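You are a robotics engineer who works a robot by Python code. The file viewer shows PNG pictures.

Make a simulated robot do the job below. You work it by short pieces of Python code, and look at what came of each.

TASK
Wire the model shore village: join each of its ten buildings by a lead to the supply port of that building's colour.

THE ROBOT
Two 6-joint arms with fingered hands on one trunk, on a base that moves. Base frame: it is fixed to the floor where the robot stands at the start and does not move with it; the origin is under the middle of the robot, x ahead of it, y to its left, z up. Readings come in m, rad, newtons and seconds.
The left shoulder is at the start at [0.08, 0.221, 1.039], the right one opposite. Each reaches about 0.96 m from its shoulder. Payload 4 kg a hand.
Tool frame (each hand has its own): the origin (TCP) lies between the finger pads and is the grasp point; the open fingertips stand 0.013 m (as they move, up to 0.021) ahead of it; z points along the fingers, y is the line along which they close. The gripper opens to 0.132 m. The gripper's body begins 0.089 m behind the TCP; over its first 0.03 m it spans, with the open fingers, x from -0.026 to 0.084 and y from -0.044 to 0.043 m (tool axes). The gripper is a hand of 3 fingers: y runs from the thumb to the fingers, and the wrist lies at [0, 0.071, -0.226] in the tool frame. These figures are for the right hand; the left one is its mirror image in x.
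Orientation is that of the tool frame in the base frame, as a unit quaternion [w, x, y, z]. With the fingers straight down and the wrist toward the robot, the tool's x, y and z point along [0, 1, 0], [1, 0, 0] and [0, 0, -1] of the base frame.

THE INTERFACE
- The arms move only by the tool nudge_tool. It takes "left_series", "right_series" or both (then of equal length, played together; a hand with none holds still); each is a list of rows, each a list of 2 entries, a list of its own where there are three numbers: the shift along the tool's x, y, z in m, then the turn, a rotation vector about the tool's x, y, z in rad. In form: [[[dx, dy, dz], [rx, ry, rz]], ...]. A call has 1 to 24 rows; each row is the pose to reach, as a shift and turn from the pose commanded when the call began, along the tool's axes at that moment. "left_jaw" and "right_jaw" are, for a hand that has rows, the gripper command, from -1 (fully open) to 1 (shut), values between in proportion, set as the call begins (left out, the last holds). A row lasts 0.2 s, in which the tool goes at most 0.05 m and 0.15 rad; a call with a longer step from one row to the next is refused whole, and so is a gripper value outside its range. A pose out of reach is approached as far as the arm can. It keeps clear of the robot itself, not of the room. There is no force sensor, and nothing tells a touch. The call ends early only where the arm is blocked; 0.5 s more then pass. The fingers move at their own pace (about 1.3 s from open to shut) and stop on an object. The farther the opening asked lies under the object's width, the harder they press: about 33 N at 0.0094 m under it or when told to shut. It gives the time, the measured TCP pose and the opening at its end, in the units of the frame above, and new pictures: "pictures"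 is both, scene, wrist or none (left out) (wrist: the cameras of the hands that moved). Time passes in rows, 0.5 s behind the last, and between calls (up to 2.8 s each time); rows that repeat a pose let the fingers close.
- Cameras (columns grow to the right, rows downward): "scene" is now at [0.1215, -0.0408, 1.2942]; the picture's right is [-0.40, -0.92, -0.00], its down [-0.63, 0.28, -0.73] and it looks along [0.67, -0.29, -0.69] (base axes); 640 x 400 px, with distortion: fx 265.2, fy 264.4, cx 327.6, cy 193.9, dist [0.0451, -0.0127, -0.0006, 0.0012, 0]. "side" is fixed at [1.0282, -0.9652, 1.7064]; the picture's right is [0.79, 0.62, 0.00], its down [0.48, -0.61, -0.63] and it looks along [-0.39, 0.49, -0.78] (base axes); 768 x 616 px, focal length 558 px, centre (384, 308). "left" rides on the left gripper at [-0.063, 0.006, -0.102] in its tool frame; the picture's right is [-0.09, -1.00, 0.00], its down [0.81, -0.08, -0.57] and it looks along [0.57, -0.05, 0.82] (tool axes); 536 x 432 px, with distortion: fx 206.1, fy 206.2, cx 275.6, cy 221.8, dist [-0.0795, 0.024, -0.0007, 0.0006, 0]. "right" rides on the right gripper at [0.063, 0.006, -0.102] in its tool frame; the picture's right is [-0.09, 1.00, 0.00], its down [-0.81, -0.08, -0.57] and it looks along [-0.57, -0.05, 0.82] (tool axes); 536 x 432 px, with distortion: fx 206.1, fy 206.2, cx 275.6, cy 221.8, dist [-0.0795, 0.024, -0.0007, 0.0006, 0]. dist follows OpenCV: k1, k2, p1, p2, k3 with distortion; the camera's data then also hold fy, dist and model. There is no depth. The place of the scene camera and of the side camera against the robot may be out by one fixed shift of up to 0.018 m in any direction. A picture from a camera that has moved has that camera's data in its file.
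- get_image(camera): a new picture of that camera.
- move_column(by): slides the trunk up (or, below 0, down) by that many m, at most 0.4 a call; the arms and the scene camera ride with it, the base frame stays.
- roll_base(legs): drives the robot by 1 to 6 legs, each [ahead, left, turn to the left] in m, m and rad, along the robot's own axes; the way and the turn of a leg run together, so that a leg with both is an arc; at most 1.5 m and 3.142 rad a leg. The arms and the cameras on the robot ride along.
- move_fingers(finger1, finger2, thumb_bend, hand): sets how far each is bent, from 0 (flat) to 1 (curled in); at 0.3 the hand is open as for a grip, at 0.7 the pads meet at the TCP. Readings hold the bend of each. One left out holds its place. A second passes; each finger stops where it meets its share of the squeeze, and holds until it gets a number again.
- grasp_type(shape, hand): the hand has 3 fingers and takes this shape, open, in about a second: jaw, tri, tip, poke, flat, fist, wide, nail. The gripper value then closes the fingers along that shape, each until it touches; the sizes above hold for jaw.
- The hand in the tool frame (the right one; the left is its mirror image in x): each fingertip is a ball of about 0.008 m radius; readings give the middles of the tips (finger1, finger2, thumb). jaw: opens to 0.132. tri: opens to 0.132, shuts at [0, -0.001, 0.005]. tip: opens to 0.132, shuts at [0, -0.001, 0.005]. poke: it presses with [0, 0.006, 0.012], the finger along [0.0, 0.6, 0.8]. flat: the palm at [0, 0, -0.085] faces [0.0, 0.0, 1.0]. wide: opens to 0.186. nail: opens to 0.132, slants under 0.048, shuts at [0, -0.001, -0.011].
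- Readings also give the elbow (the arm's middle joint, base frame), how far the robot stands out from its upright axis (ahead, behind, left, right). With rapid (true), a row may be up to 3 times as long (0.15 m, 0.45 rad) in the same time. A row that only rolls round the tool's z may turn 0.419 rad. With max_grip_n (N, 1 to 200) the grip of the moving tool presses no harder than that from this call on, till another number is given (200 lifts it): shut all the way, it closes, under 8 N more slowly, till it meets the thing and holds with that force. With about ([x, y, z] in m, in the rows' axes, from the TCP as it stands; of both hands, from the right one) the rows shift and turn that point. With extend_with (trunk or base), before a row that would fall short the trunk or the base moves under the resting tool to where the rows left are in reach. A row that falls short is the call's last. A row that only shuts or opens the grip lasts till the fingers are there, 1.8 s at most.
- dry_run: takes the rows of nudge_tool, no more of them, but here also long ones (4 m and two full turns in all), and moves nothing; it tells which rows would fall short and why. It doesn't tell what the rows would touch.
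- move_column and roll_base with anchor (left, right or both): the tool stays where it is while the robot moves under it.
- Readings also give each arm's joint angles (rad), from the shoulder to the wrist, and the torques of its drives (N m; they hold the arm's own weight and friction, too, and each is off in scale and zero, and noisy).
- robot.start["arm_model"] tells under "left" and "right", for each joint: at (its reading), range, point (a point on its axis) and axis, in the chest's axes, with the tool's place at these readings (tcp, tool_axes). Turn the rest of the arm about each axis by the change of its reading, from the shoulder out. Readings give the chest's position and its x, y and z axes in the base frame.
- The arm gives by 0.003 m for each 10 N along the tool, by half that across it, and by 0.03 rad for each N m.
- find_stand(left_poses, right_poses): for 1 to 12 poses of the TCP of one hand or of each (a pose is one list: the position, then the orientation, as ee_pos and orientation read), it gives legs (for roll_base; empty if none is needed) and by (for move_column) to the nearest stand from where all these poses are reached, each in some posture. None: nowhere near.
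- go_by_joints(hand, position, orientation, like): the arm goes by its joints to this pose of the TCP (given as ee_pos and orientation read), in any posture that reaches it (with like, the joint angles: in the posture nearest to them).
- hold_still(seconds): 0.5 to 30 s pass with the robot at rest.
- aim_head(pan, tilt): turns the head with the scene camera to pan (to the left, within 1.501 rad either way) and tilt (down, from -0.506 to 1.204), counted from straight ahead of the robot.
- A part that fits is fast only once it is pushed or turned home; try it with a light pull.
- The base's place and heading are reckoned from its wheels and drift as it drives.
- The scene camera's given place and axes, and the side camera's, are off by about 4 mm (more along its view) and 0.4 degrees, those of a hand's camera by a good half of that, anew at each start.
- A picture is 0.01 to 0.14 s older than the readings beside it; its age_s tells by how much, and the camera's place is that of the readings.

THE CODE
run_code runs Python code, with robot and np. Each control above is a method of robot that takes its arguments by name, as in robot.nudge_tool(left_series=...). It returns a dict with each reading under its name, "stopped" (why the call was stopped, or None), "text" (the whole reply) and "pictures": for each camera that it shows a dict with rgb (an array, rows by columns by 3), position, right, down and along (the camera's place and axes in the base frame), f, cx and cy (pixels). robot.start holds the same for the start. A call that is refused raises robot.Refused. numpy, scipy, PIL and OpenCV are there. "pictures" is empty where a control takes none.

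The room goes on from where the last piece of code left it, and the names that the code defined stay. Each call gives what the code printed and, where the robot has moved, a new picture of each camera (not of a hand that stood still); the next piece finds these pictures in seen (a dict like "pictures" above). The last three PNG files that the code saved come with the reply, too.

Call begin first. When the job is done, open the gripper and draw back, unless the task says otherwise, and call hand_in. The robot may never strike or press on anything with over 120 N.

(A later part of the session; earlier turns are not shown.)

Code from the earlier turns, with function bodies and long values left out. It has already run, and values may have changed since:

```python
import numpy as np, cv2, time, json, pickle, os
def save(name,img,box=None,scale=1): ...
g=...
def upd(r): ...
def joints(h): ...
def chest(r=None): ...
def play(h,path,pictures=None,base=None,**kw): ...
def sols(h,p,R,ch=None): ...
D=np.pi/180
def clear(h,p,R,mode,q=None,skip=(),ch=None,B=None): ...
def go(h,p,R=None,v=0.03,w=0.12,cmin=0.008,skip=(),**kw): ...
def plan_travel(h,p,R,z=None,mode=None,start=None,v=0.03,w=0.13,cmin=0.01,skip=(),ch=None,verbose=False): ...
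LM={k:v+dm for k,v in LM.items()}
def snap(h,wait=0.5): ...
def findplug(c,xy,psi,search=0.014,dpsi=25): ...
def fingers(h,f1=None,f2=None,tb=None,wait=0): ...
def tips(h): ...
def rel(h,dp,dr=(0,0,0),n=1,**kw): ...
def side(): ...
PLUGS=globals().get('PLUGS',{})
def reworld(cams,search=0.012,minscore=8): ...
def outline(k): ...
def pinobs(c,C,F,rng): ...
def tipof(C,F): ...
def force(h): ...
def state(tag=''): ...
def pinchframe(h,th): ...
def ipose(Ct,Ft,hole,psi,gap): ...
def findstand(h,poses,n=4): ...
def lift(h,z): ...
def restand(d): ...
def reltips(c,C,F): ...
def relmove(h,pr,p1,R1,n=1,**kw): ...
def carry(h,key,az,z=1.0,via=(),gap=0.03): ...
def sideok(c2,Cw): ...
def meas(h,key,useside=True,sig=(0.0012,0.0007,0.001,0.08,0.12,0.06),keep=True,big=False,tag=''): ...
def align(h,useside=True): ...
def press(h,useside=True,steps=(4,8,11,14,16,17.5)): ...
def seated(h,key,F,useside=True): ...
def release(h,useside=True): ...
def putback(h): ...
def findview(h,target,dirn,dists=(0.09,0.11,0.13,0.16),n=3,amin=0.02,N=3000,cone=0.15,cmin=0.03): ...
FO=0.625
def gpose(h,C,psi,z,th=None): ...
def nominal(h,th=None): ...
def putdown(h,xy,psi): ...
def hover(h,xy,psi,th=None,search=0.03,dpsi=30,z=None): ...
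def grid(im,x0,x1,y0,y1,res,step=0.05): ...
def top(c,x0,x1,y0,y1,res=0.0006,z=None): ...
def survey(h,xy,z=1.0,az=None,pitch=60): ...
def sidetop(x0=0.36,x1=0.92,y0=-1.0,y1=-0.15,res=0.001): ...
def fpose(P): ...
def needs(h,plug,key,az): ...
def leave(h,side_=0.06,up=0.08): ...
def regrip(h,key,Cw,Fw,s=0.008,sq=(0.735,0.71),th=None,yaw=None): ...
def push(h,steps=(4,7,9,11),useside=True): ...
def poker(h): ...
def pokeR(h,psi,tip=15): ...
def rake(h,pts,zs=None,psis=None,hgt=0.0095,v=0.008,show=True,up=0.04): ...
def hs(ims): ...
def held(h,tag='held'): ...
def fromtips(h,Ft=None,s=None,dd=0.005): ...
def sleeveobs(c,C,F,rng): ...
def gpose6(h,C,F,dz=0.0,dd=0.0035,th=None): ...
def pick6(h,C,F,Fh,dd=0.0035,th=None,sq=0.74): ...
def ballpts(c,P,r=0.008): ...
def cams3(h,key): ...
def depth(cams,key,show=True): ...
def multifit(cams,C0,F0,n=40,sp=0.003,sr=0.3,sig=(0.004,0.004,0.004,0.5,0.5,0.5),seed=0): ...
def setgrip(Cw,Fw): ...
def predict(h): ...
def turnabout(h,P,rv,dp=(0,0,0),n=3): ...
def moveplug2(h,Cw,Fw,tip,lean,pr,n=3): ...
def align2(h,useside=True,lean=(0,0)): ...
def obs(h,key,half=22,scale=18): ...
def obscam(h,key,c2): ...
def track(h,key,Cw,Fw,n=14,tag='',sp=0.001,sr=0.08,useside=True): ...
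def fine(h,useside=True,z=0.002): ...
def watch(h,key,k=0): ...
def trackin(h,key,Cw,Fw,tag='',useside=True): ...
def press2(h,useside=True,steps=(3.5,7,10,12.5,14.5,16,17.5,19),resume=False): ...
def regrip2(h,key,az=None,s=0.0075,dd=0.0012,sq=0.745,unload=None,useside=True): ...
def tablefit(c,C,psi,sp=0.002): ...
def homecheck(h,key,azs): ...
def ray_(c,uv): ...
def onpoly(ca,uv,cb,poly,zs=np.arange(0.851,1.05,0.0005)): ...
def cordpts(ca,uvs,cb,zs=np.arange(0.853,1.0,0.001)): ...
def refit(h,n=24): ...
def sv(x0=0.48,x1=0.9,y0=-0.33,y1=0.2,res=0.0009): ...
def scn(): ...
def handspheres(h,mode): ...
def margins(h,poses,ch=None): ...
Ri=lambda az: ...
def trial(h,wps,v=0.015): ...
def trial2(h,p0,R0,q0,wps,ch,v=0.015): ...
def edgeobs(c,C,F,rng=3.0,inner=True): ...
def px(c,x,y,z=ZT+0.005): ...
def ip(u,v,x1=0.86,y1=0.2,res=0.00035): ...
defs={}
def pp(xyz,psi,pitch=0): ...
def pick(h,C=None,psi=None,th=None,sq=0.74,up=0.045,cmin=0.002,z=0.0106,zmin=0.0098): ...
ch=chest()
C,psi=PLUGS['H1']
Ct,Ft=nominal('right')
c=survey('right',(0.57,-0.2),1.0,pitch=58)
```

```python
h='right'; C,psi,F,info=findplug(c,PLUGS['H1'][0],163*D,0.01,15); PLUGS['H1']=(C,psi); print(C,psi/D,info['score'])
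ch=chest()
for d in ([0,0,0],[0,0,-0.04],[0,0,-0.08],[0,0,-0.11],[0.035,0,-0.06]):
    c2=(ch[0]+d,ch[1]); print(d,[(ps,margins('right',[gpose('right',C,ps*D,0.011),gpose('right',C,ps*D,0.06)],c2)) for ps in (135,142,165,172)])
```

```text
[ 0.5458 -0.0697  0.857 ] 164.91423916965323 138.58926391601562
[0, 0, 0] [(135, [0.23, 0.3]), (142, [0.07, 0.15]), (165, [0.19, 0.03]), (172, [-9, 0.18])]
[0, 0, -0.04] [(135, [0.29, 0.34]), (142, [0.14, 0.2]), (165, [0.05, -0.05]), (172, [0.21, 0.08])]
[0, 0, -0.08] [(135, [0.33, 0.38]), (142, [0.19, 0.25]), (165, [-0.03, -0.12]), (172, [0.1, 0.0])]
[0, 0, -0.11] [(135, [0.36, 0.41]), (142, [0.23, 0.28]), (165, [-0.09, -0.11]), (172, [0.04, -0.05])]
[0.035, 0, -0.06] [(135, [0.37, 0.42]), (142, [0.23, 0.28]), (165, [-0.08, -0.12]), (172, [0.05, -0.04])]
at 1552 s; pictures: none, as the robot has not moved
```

```python
poker(h)
rake(h,[(0.529,-0.085),(0.5305,-0.070),(0.534,-0.062)],v=0.005)
c=survey(h,(0.52,-0.07),0.95,pitch=58); save('v1.png',top(c,0.48,0.70,-0.18,0.04,0.0004))
C,psi,F,info=findplug(c,(0.55,-0.06),130*D,0.015,35); PLUGS['H1']=(C,psi); print(C,psi/D,info['score'])
```

```text
rake psi -180
start err [-0.1  1.  -1.3]
[ 0.5528 -0.0589  0.857 ] 130.26730786999147 172.79014587402344
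at 1565 s; pictures: scene, right, side, r.png, v1.png
```

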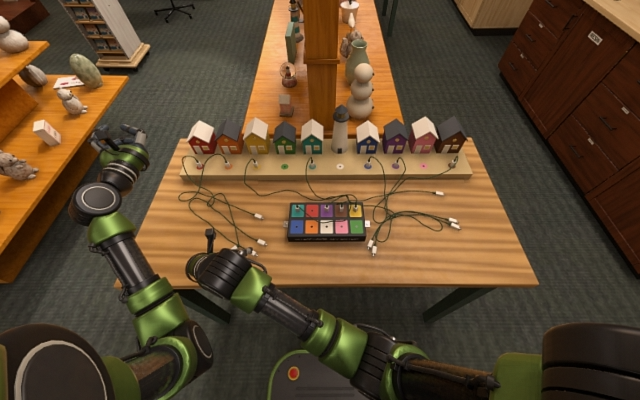

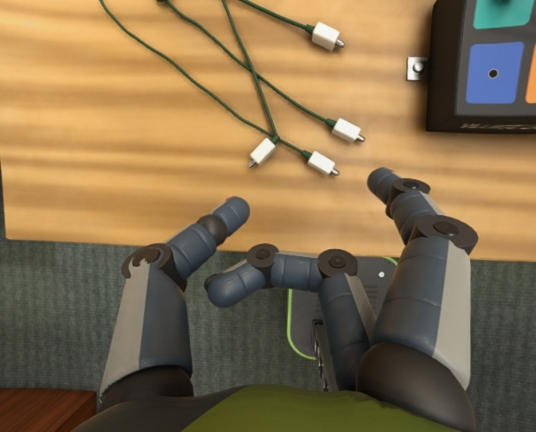

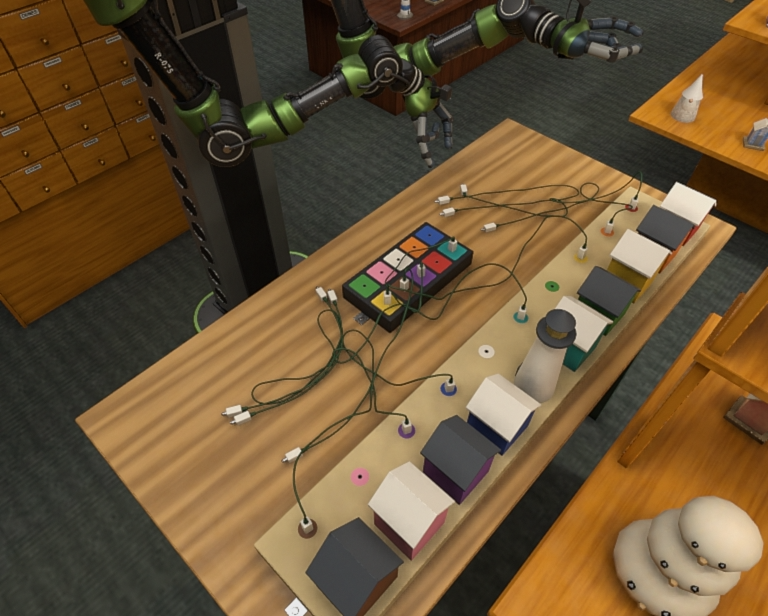

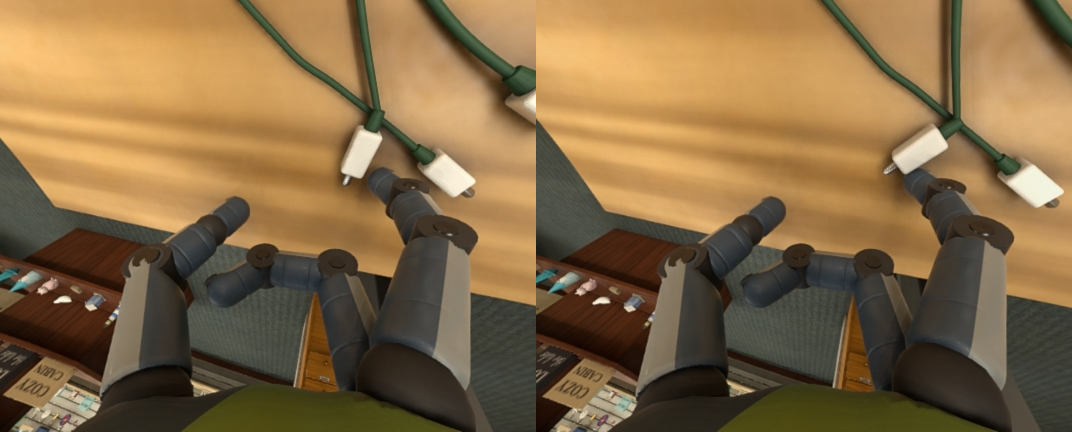

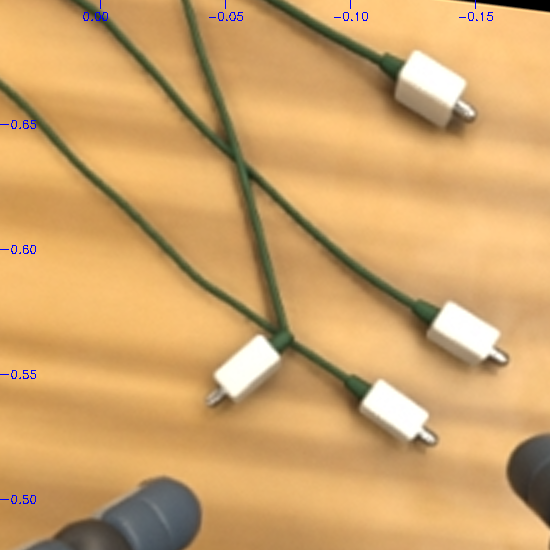

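```python
hover(h,*PLUGS['H1'],search=0.008,dpsi=10); pick(h); homecheck(h,'Sred',(-18,-14,-10,-6,-2))
```

```text
plug [ 0.5513 -0.0601  0.857 ] 130.9 rms 0.78 score 97
tips [[-1.1, -20.5, -4.4], [-6.7, 16.3, -5.7]] sc 37 hz 11.7 err -0.7 0.6 1.3 [0.62, 1.0, 0.68]
tips [[-0.7, -19.5, -5.2], [-5.3, 16.1, -6.0]] sc 38 hz 11.8 err 0.7 0.4 1.6 [0.62, 1.0, 0.69]
tips [[4.5, -13.8, -3.7], [-13.7, 26.0, -6.1]] sc 30 hz 11.9 err -7.7 10.3 -1.0 [0.62, 1.0, 0.6]
tips [[3.7, -14.7, -5.3], [-10.2, 20.0, -5.3]] sc 33 hz 11.1 err -4.2 4.3 -1.8 [0.62, 1.0, 0.67]
bend [0.75, 1.0, 0.66]
refit [10.0, 8.3, 8.1, 8.1, 8.0] [-4.   0.4 -2.9] [19.3 -0.9 -1.2] tips [[-1.8, -11.6, 1.8], [-2.3, 9.3, -5.5]]
gap 22.2
-18 [1.01] (-0.00978958823827324, 'supply', 11) (-0.002632209904840744, 'Spurple', 3)
-14 [1.04] (-0.00978958823827324, 'supply', 11) (-0.005541830032258461, 'Spurple', 3)
-10 [1.07] (-0.00978958823827324, 'supply', 11) (-0.008514810362915504, 'Spurple', 3)
-6 [0.97] (-0.010499999999999999, 'Spurple', 3) (-0.010499999999999999, 'Spurple', 3)
-2 [0.87] (-0.010499999999999999, 'Spurple', 3) (-0.010499999999999999, 'Spurple', 3)
at 1590 s; pictures: scene, right, side, p.png
```

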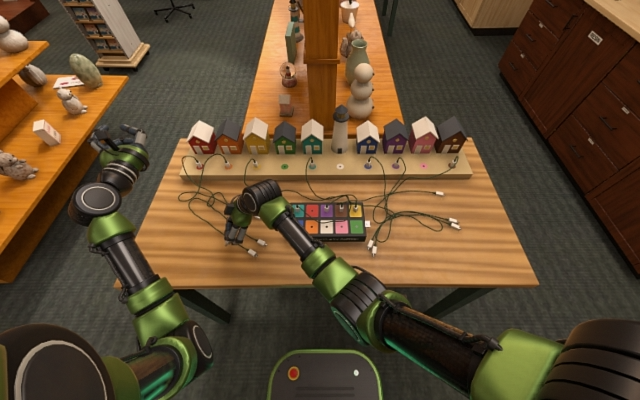

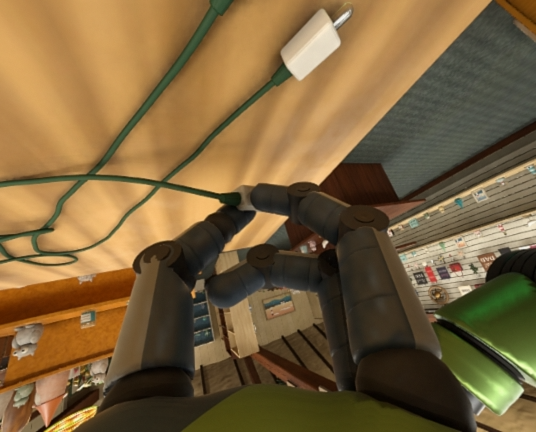

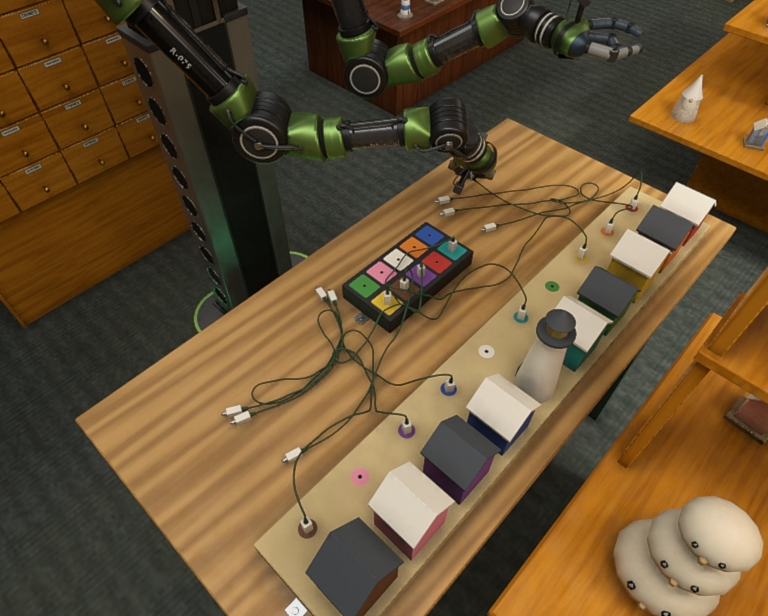

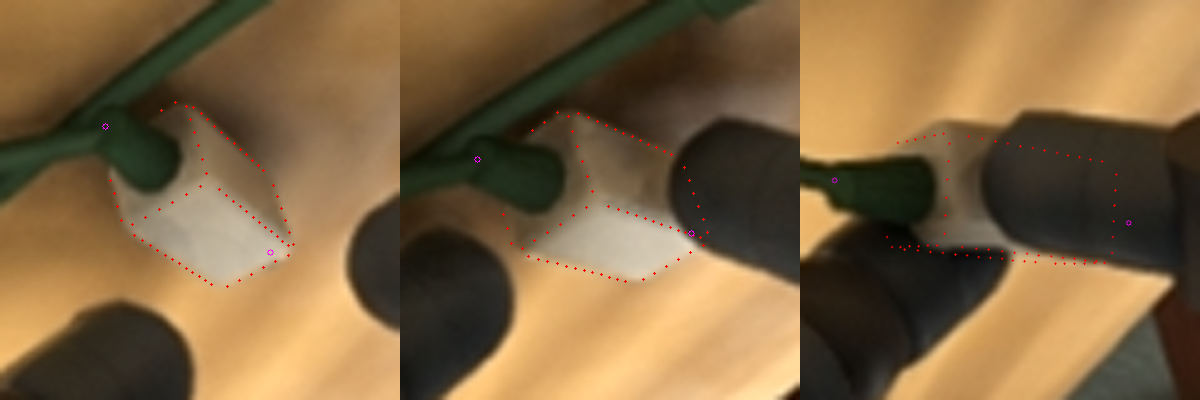

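```python
go(h,*gpose(h,(0.545,-0.022),122*D,0.04),v=0.015); go(h,*gpose(h,(0.545,-0.022),122*D,0.0165),v=0.008,cmin=0.003)
fingers(h,FO,None,0.66); rel(h,[0,0,0.04],n=4)
hover(h,(0.545,-0.022),130*D,search=0.02,dpsi=40); save('p.png',g.im)
```

```text
plug [ 0.5517 -0.0258  0.857 ] 121.4 rms 0.74 score 108
at 1597 s; pictures: scene, right, side, p.png
```

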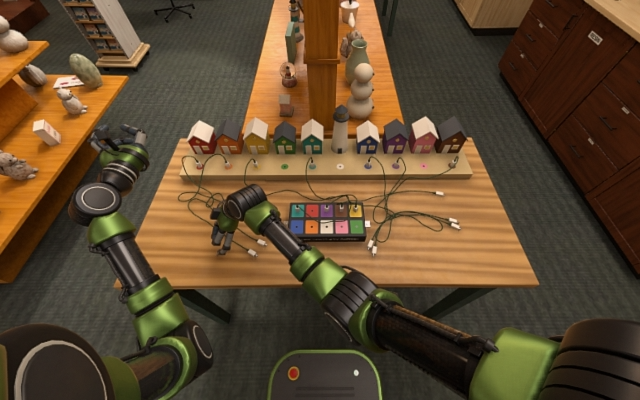

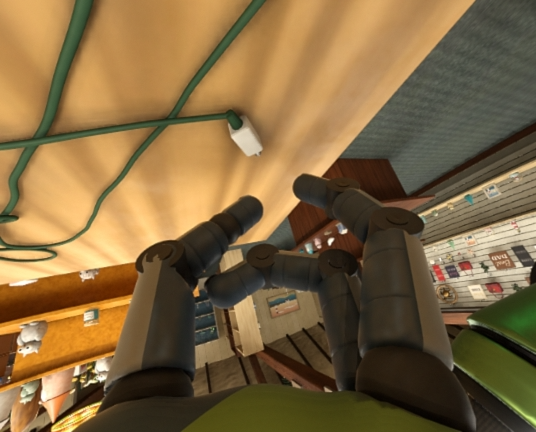

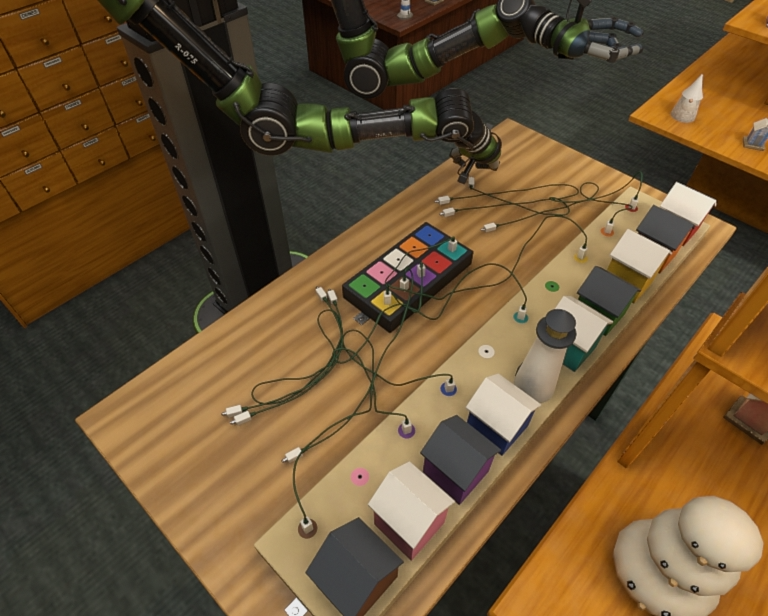

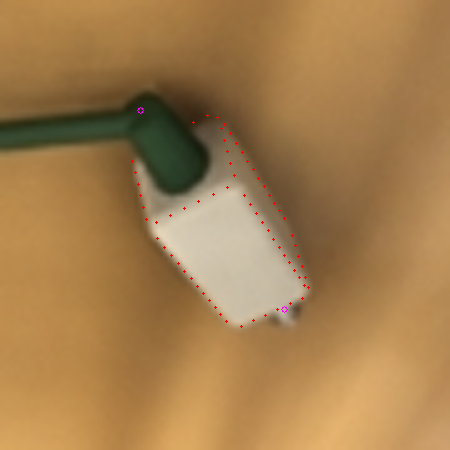

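```python
pick(h); homecheck(h,'Sred',(-18,-14,-10,-6,-2))
```

```text
tips [[-2.1, -20.4, -5.6], [-7.6, 16.2, -5.5]] sc 40 hz 11.6 err -1.6 0.5 1.1 [0.62, 1.0, 0.67]
tips [[-2.0, -20.4, -6.4], [-6.7, 15.6, -6.0]] sc 41 hz 12.0 err -0.7 -0.1 1.6 [0.62, 1.0, 0.69]
tips [[0.5, -19.8, -5.0], [-8.2, 21.6, -6.1]] sc 44 hz 11.8 err -2.2 5.9 -1.2 [0.62, 1.0, 0.61]
tips [[3.4, -16.8, -5.3], [-4.5, 16.7, -5.5]] sc 35 hz 11.2 err 1.5 1.0 -1.6 [0.62, 1.0, 0.7]
bend [0.72, 1.0, 0.66]
refit [16.4, 16.3, 16.3, 16.2, 16.2] [0.3 0.3 1.5] [ 4.1  2.  -3.5] tips [[-5.2, -13.8, -5.8], [-6.8, 11.6, -7.6]]
gap 25.5
-18 [0.13] (0.0033588265330668932, 'Steal', 17) (0.0033588265330668932, 'Steal', 17)
-14 [0.86] (0.00378430033173106, 'supply', 11) (0.005573656861421167, 'Steal', 17)
-10 [0.85] (0.00378430033173106, 'supply', 11) (0.00786372516771678, 'Steal', 17)
-6 [0.85] (0.00378430033173106, 'supply', 11) (0.005853416009036027, 'Spurple', 2)
-2 [0.85] (0.00378430033173106, 'supply', 11) (0.00384394454550842, 'Spurple', 2)
at 1611 s; pictures: scene, right, side, p.png
```

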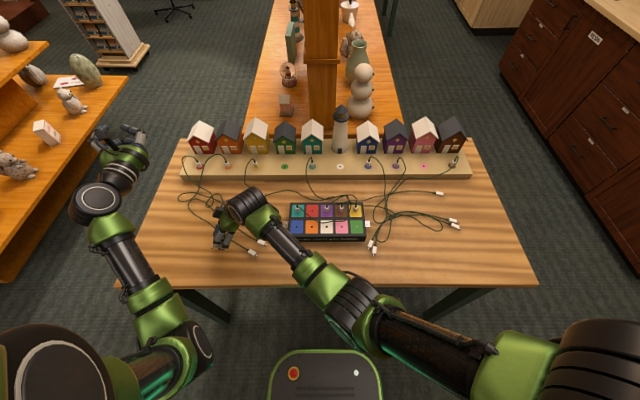

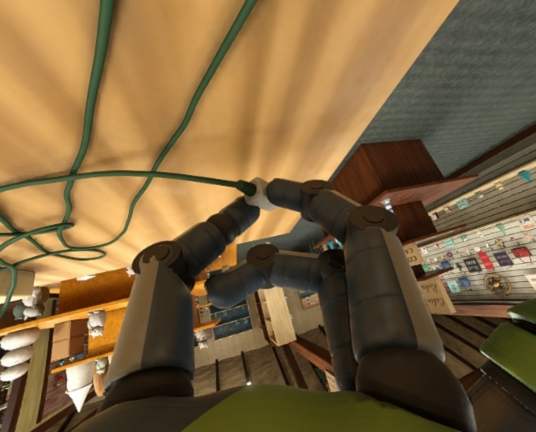

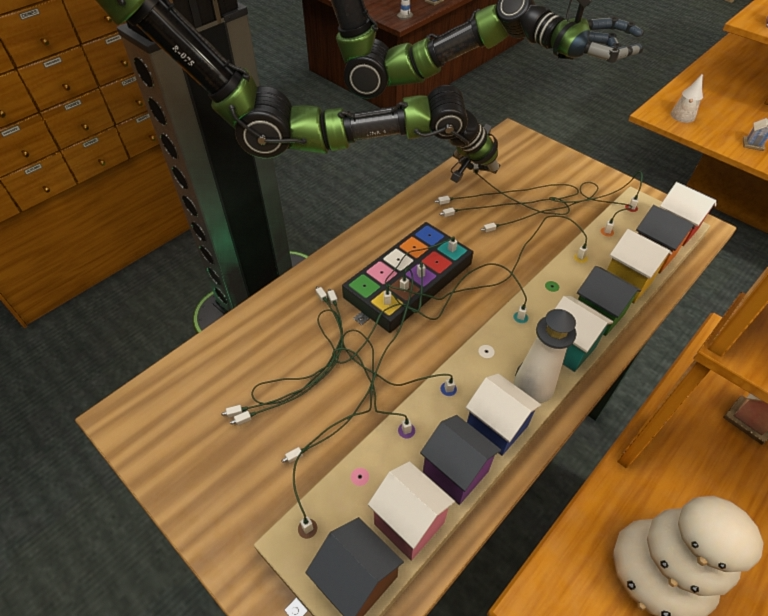

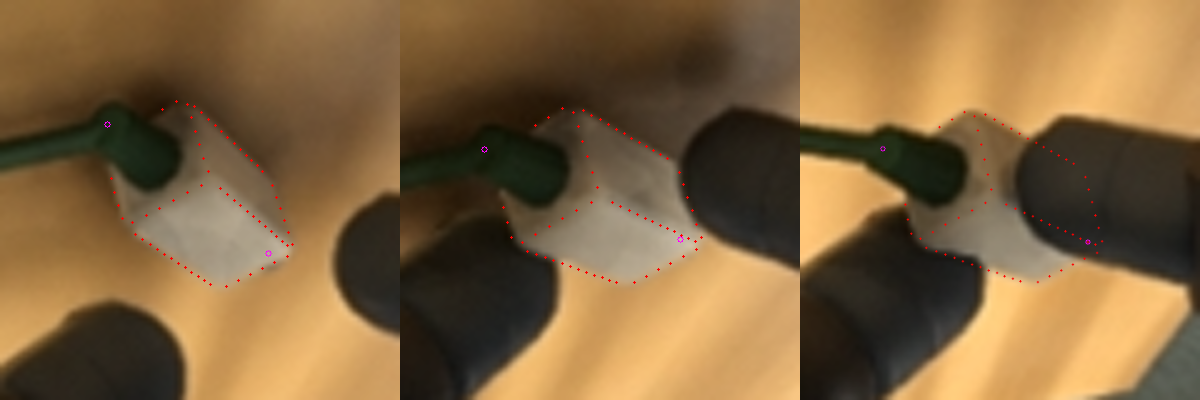

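```python
for xy in ((0.57,0.04),(0.585,0.03),(0.60,0.06)):
    print(xy,[(ps,margins(h,[gpose(h,xy,ps*D,0.011),gpose(h,xy,ps*D,0.06)])) for ps in (115,125,133)])
ch=chest()
for dz in (-0.05,-0.1): print(dz,[(ps,margins(h,[gpose(h,(0.57,0.04),ps*D,0.011),gpose(h,(0.57,0.04),ps*D,0.06)],(ch[0]+[0,0,dz],ch[1]))) for ps in (115,125,133)],margins(h,[ipose(*nominal(h),LM['Sred'],-10*D,z) for z in (-0.01,0.08)],(ch[0]+[0,0,dz],ch[1])))
```

```text
(0.57, 0.04) [(115, [0.73, 0.89]), (125, [0.55, 0.61]), (133, [-9, 0.38])]
(0.585, 0.03) [(115, [0.69, 0.85]), (125, [0.49, 0.57]), (133, [-9, 0.33])]
(0.6, 0.06) [(115, [-9, 0.63]), (125, [-9, 0.38]), (133, [-9, -9])]
-0.05 [(115, [0.89, 0.89]), (125, [0.61, 0.64]), (133, [0.38, 0.45])] [0.69, 0.48]
-0.1 [(115, [0.89, 0.86]), (125, [0.65, 0.67]), (133, [0.45, 0.49])] [0.57, 0.39]
at 1611 s; pictures: none, as the robot has not moved
```

```python
upd(robot.move_column(by=-0.05,anchor='right'))
putdown(h,(0.578,0.035),131*D)
hover(h,(0.578,0.035),131*D,search=0.02,dpsi=30); save('p.png',g.im)
```

```text
plug [0.5737 0.0299 0.857 ] 132.4 rms 0.80 score 113
at 1620 s; pictures: scene, right, left, side, p.png
```

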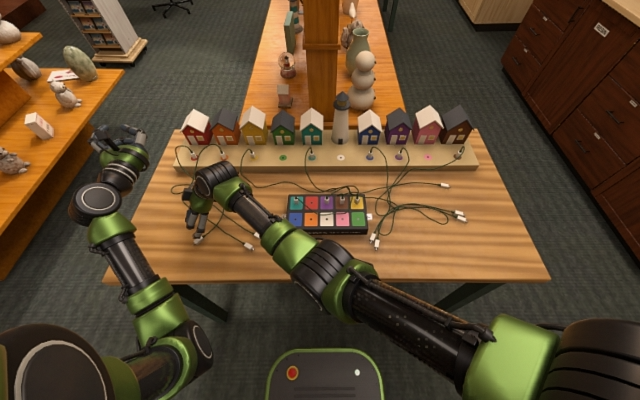

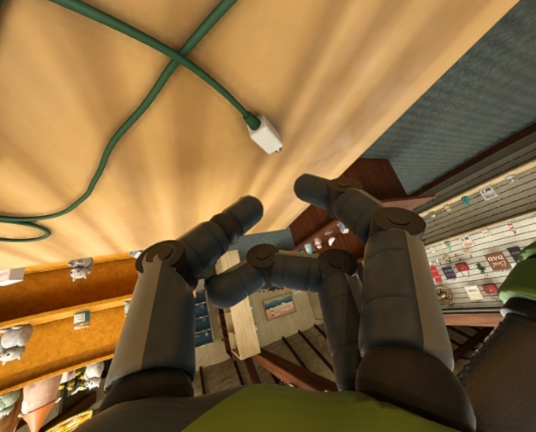

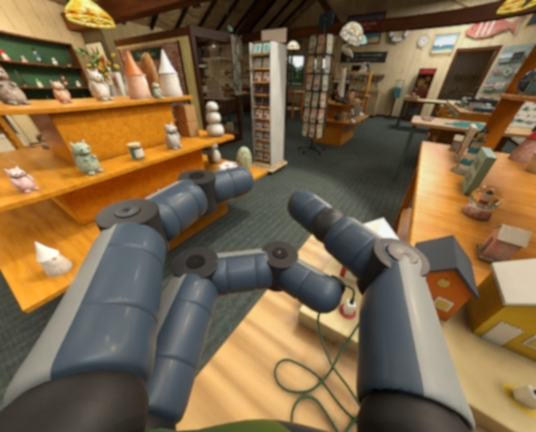

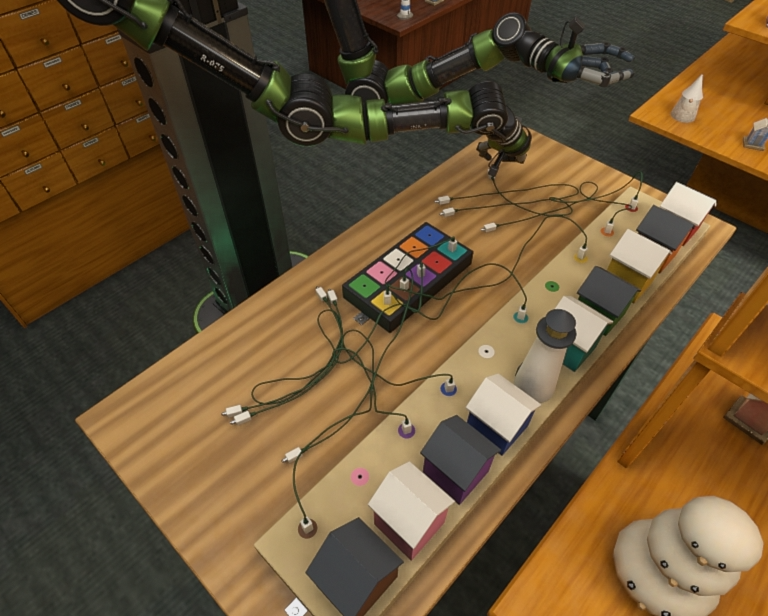

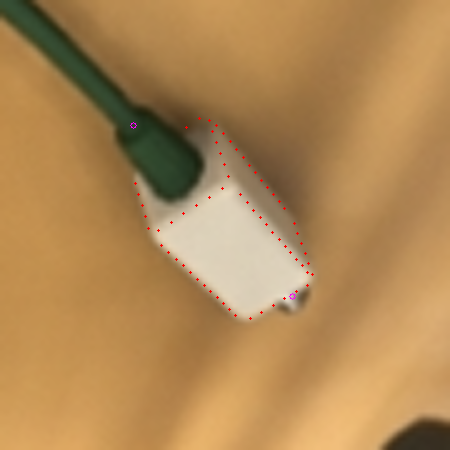

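```python
src=open('/workdir/lib31.py').read().replace("if touch: rel(h,[0,0,0.0012]); fingers(h,FO,None,TB); zmin=hz+0.001; continue","if touch:\n            if it==3: raise RuntimeError('thumb keeps touching')\n            rel(h,[0,0,0.008],n=2); fingers(h,FO,None,TB-0.03); fingers(h,FO,None,TB); rel(h,[0,0,-0.0068],n=3); zmin=hz+0.0005; continue").replace("abs(b[2]-b0[2])>0.012 or","abs(b[2]-TB)>0.0165 or")
open('/workdir/lib31.py','w').write(src); exec(src)
pick(h); homecheck(h,'Sred',(-18,-14,-10,-6,-2))
```

```text
tips [[-2.7, -21.4, -6.0], [-7.0, 16.2, -5.4]] sc 35 hz 11.2 err -1.0 0.5 1.0 [0.62, 1.0, 0.67]
tips [[-2.5, -21.8, -5.8], [-7.1, 15.7, -5.2]] sc 36 hz 11.1 err -1.1 0.0 0.8 [0.62, 1.0, 0.67]
tips [[-2.4, -21.1, -6.3], [-6.3, 15.2, -4.8]] sc 35 hz 10.7 err -0.3 -0.5 0.4 [0.62, 1.0, 0.69]
bend [0.72, 1.0, 0.67]
refit [14.5, 14.2, 14.2, 14.1, 14.0] [ 2.1 -0.   1.4] [ 6.6 -0.3 -2.7] tips [[-7.5, -13.9, -4.8], [-8.7, 11.7, -7.8]]
gap 25.8
-18 [0.72] (0.0027933581246173504, 'supply', 11) (0.007360832052832384, 'Spurple', 2)
-14 [0.73] (0.0027933581246173504, 'supply', 11) (0.005282222303883066, 'Spurple', 2)
-10 [0.74] (0.0027933581246173504, 'supply', 11) (0.0033501673968410854, 'Spurple', 2)
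-6 [0.75] (0.0012290623182627074, 'Spurple', 3) (0.0012290623182627074, 'Spurple', 3)
-2 [0.77] (-0.0018472676030720121, 'Spurple', 3) (-0.0018472676030720121, 'Spurple', 3)
at 1630 s; pictures: scene, right, side, p.png
```

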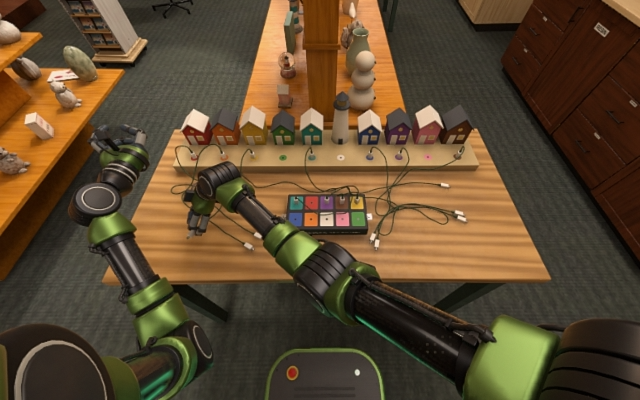

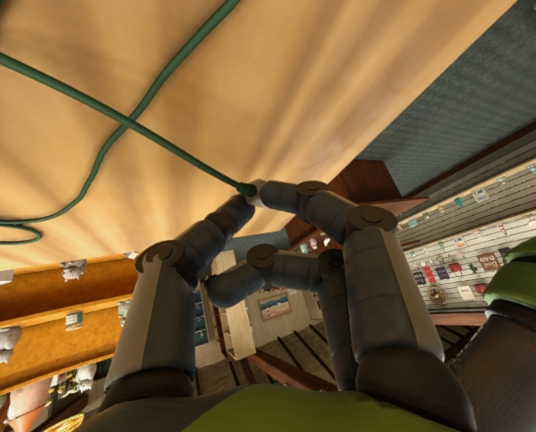

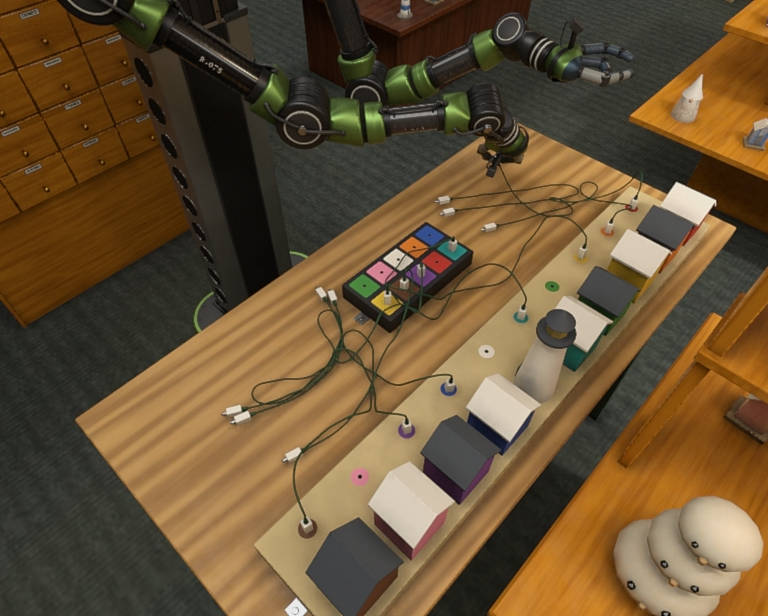

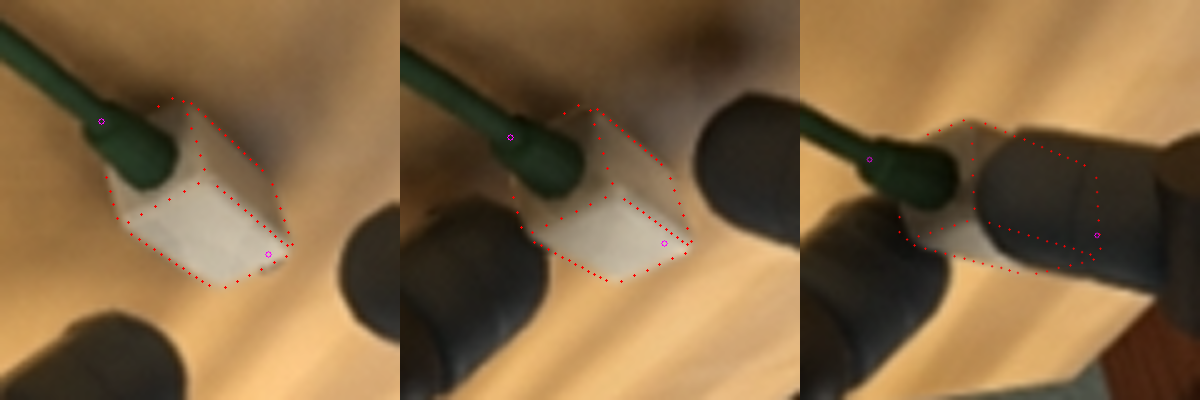

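```python
rel(h,[0,0,-0.036],n=4)
fingers(h,0.775,None,0.68,wait=0.6); tp=tips(h); print('gap %.1f'%(1000*np.linalg.norm(tp[0]-tp[2])),g.r[h+'_bend']); rel(h,[0,0,0.036],n=4); save('p.png',refit(h))
tp=tips(h); print('gap %.1f'%(1000*np.linalg.norm(tp[0]-tp[2])),g.r[h+'_bend']); homecheck(h,'Sred',(-18,-14,-10,-6))
```

```text
gap 23.6 [0.72, 1.0, 0.67]
refit [16.8, 16.5, 16.3, 16.3, 16.3] [3.  0.1 0.8] [7.9 2.  2.4] tips [[-9.4, -12.2, -4.4], [-8.3, 11.2, -7.6]]
gap 23.6 [0.72, 1.0, 0.67]
-18 [0.72] (0.004365838376505709, 'Steal', 17) (0.004365838376505709, 'Steal', 17)
-14 [0.71] (0.006589085620330858, 'Steal', 17) (0.006589085620330858, 'Steal', 17)
-10 [0.71] (0.0070787899055016704, 'Spurple', 2) (0.0070787899055016704, 'Spurple', 2)
-6 [0.71] (0.005091124471747031, 'Spurple', 3) (0.005091124471747031, 'Spurple', 3)
at 1634 s; pictures: scene, side, p.png
```

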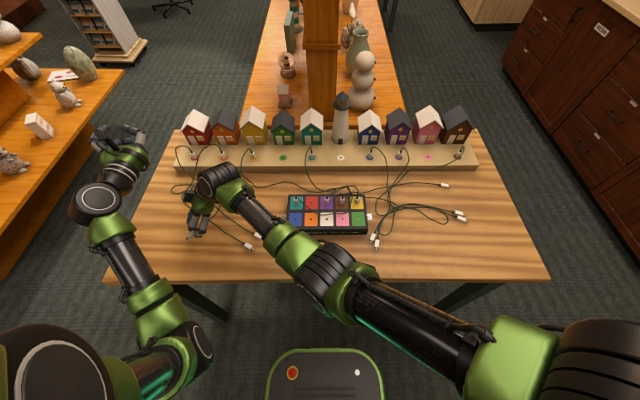

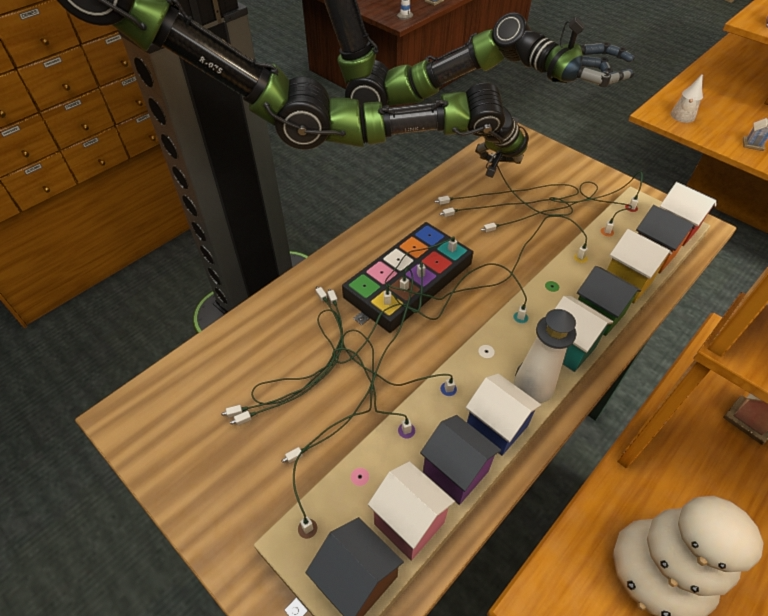

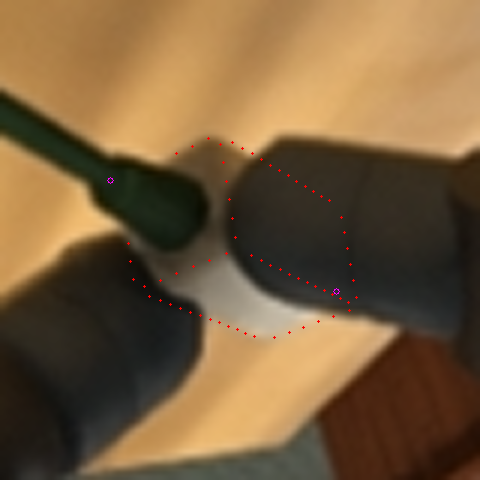

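```python
key='Sred'; az=-12*D; g.key=key; g.az=az; zs=LM[key][2]
p,R=ipose(g.Ct,g.Ft,np.array([0.64,-0.10,zs]),az,0.06)
path,k=plan_travel(h,p,R,z=0.96,v=0.02); print([(c['m'],c['c']) for c in k] if path is None else (k['m'],k['c'],len(path),k['q'].round(2)))
for a,b in path[::4]: print((a+b@g.Ct).round(3),(b@g.Ft[:,0]).round(2))
assert len(path)<30
play(h,path)
go(h,*ipose(g.Ct,g.Ft,np.array([0.69,-0.22,zs]),az,0.075),v=0.015)
save('v2.png',side()['rgb'],box=(380,130,660,340),scale=3)
```

```text
(0.152, (0.0492, 'table', 21), 48, array([-0.96,  0.24,  0.  ,  1.65, -0.46, -0.51,  2.85]))
[0.573 0.032 0.917] [-0.74  0.67  0.03]
[0.574 0.028 0.95 ] [-0.62  0.78  0.14]
[0.579 0.021 0.953] [-0.3   0.89  0.35]
[0.584 0.013 0.957] [0.04 0.84 0.54]
[0.591 0.005 0.961] [0.37 0.65 0.66]
[ 0.598 -0.005  0.965] [0.62 0.36 0.7 ]
[ 0.605 -0.016  0.969] [0.77 0.01 0.63]
[ 0.612 -0.029  0.972] [ 0.83 -0.33  0.46]
[ 0.619 -0.044  0.975] [ 0.77 -0.62  0.14]
[ 0.626 -0.061  0.976] [ 0.6  -0.74 -0.3 ]
[ 0.632 -0.078  0.976] [ 0.37 -0.6  -0.71]
[ 0.637 -0.093  0.974] [ 0.13 -0.25 -0.96]
Traceback (most recent call last):
  File "code262", line 5, in <module>
    assert len(path)<30
           ^^^^^^^^^^^^
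AssertionError
at 1634 s; pictures: none, as the robot has not moved
```

```python
print(joints(h).round(2))
for xy,a_,gp in (((0.645,-0.31),-12,-0.009),((0.645,-0.31),-12,0.07),((0.69,-0.22),-12,0.075),((0.64,-0.10),-12,0.06),((0.64,-0.10),20,0.06),((0.64,-0.10),50,0.06),((0.69,-0.22),20,0.075),((0.645,-0.31),20,0.07),((0.645,-0.31),5,0.07)):
    p,R=ipose(g.Ct,g.Ft,np.array([xy[0],xy[1],zs]),a_*D,gp); print(xy,a_,gp,[(round(m,2),q.round(2).tolist()) for m,q in sols(h,p,R)])
print([ (j['range']) for j in robot.start['arm_model']['right']['joints']] if 'joints' in robot.start['arm_model']['right'] else robot.start['arm_model']['right'].keys())
```

```text
[-0.83  0.74  0.    0.92  0.3  -0.98 -2.55]
(0.645, -0.31) -12 -0.009 [(0.71, [-0.53, -0.11, 0.0, 1.86, 0.6, -0.38, 1.81]), (0.32, [-0.53, -0.11, 0.0, 1.86, -2.54, 0.38, -1.33])]
(0.645, -0.31) -12 0.07 [(0.51, [-0.53, -0.07, 0.0, 2.05, 0.39, -0.59, 2.05]), (0.11, [-0.53, -0.07, 0.0, 2.05, -2.76, 0.59, -1.09])]
(0.69, -0.22) -12 0.075 [(0.7, [-0.68, 0.14, 0.0, 1.82, 0.12, -0.54, 2.3]), (-0.16, [-0.68, 0.14, 0.0, 1.82, -3.03, 0.54, -0.84])]
(0.64, -0.1) -12 0.06 [(0.15, [-0.96, 0.24, 0.0, 1.65, -0.46, -0.51, 2.85]), (0.18, [-0.96, 0.24, 0.0, 1.65, 2.68, 0.51, -0.29])]
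(0.64, -0.1) 20 0.06 [(0.86, [-0.69, 0.2, 0.0, 1.7, 0.96, -0.76, 1.5]), (0.68, [-0.69, 0.2, 0.0, 1.7, -2.18, 0.76, -1.64])]
(0.64, -0.1) 50 0.06 [(0.64, [-0.5, 0.39, 0.0, 1.43, 1.37, -1.37, 1.12]), (0.64, [-0.5, 0.39, 0.0, 1.43, -1.77, 1.37, -2.02])]
(0.69, -0.22) 20 0.075 [(0.82, [-0.39, 0.2, 0.0, 1.75, 1.14, -1.02, 1.38]), (0.82, [-0.39, 0.2, 0.0, 1.75, -2.0, 1.02, -1.76])]
(0.645, -0.31) 20 0.07 [(0.63, [-0.2, 0.04, 0.0, 1.93, 1.24, -1.2, 1.33]), (0.63, [-0.2, 0.04, 0.0, 1.93, -1.9, 1.2, -1.81])]
(0.645, -0.31) 5 0.07 [(0.54, [-0.33, -0.05, 0.0, 2.03, 0.98, -0.88, 1.53]), (0.54, [-0.33, -0.05, 0.0, 2.03, -2.16, 0.88, -1.61])]
dict_keys(['at', 'range', 'point', 'axis', 'slides', 'tcp', 'tool_axes'])
at 1634 s; pictures: none, as the robot has not moved
```

```python
p,R=ipose(g.Ct,g.Ft,np.array([0.64,-0.08,zs]),15*D,0.055)
path,k=plan_travel(h,p,R,z=0.95,v=0.02); print([(c['m'],c['c']) for c in k] if path is None else (k['m'],k['c'],len(path),k['q'].round(2)))
n=len(path)//2; play(h,path[:n]); i1=snap(h)['rgb']; play(h,path[n:])
save('r.png',hs([i1,snap(h)['rgb']])); save('v2.png',side()['rgb'],box=(380,110,660,340),scale=3)
```

```text
(0.463, (0.0373, 'table', 21), 40, array([-0.77,  0.22,  0.  ,  1.67,  0.81, -0.63,  1.64]))
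at 1645 s; pictures: scene, right, side, r.png, v2.png
```

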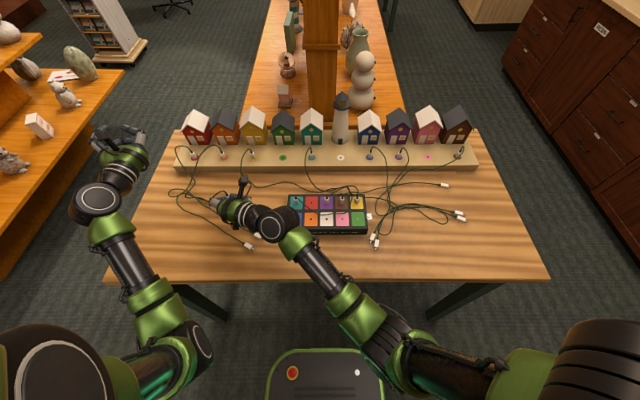

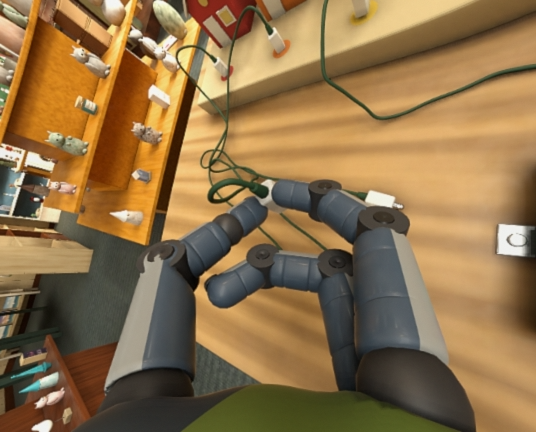

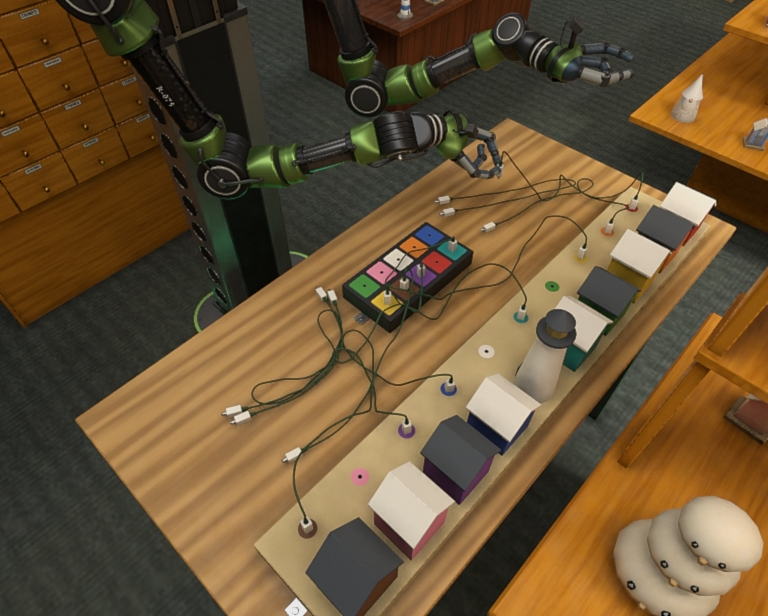

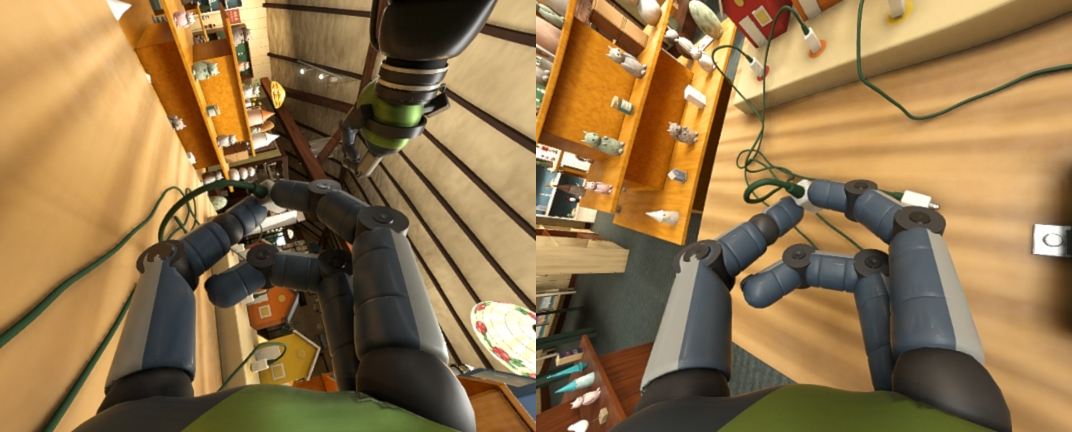

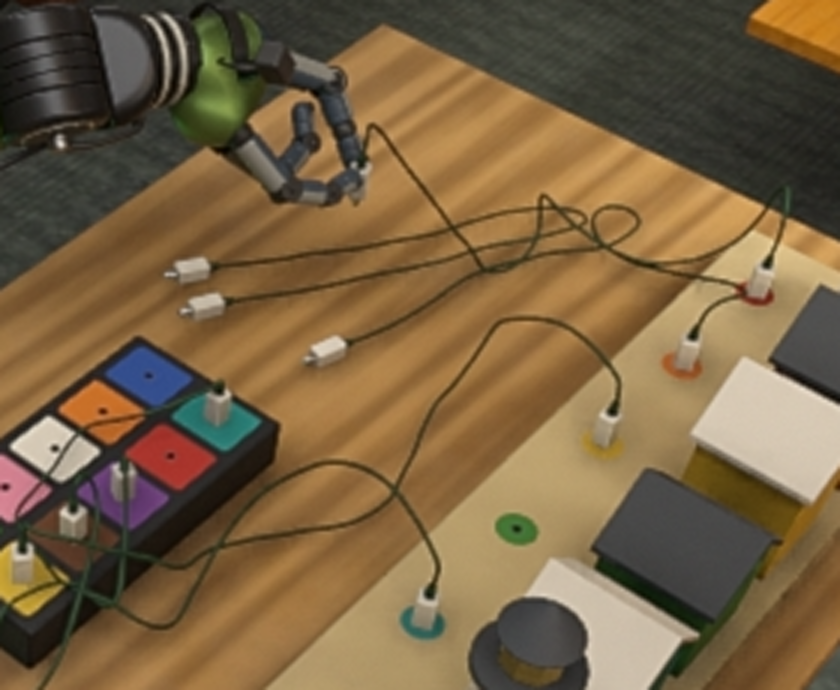

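```python
go(h,*ipose(g.Ct,g.Ft,np.array([0.68,-0.20,zs]),0*D,0.075),v=0.015)
go(h,*ipose(g.Ct,g.Ft,np.array([0.685,-0.30,zs]),-10*D,0.075),v=0.012)
save('v2.png',side()['rgb'],box=(380,130,660,340),scale=3)
```

```text
at 1650 s; pictures: scene, right, side, v2.png
```

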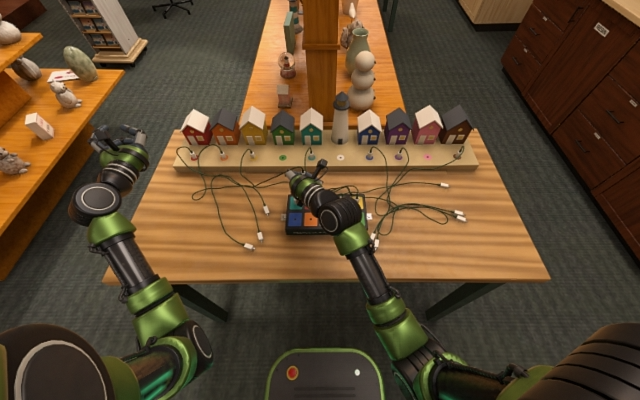

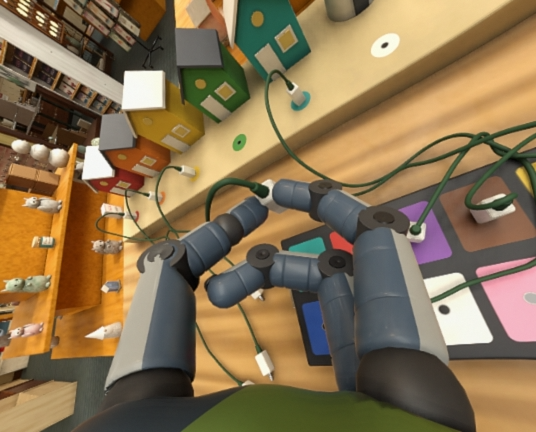

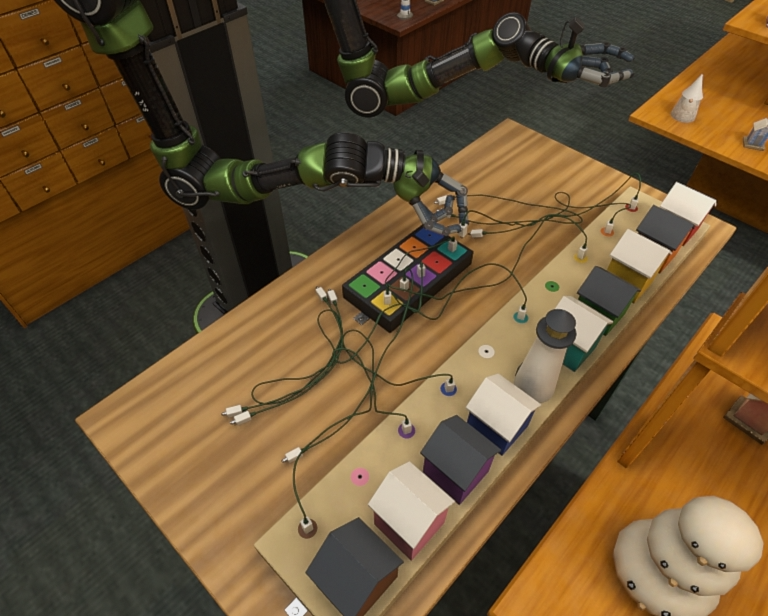

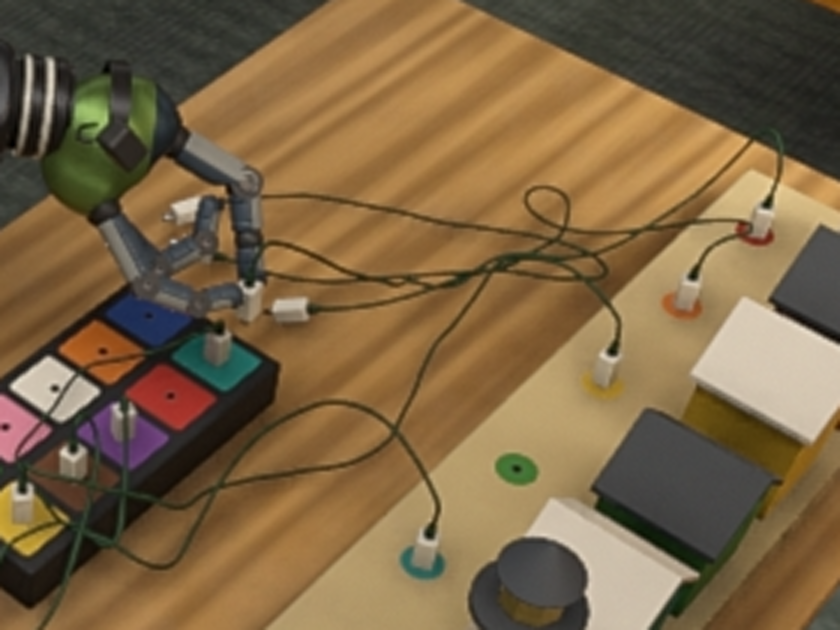

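```python
go(h,*ipose(g.Ct,g.Ft,np.array([0.665,-0.312,zs]),az,0.045),v=0.012,cmin=0.004)
go(h,*ipose(g.Ct,g.Ft,LM[key],az,0.03),v=0.01,cmin=0.004)
m=meas(h,key,False,big=True,sig=(0.0012,0.0007,0.001,0.1,0.25,0.1)); save('m.png',g.im); homecheck(h,key,(-16,-12,-8))
save('v2.png',side()['rgb'],box=(380,180,520,310),scale=6)
```

```text
reg 117 [0.4 1.1 0.1] own [ 1.8  3.  29.4] [-0.6  1.7] rms 0.60 d [ 1.5 -0.6  0.2] [-6.  1.  1.] tq [11.7  8. ]
-16 [0.43] (0.0030882485273701805, 'Steal', 17) (0.0030882485273701805, 'Steal', 17)
-12 [0.72] (0.005322518321558077, 'Steal', 17) (0.005322518321558077, 'Steal', 17)
-8 [0.71] (0.007642089284273318, 'Steal', 17) (0.007642089284273318, 'Steal', 17)
at 1653 s; pictures: scene, right, side, m.png, v2.png
```

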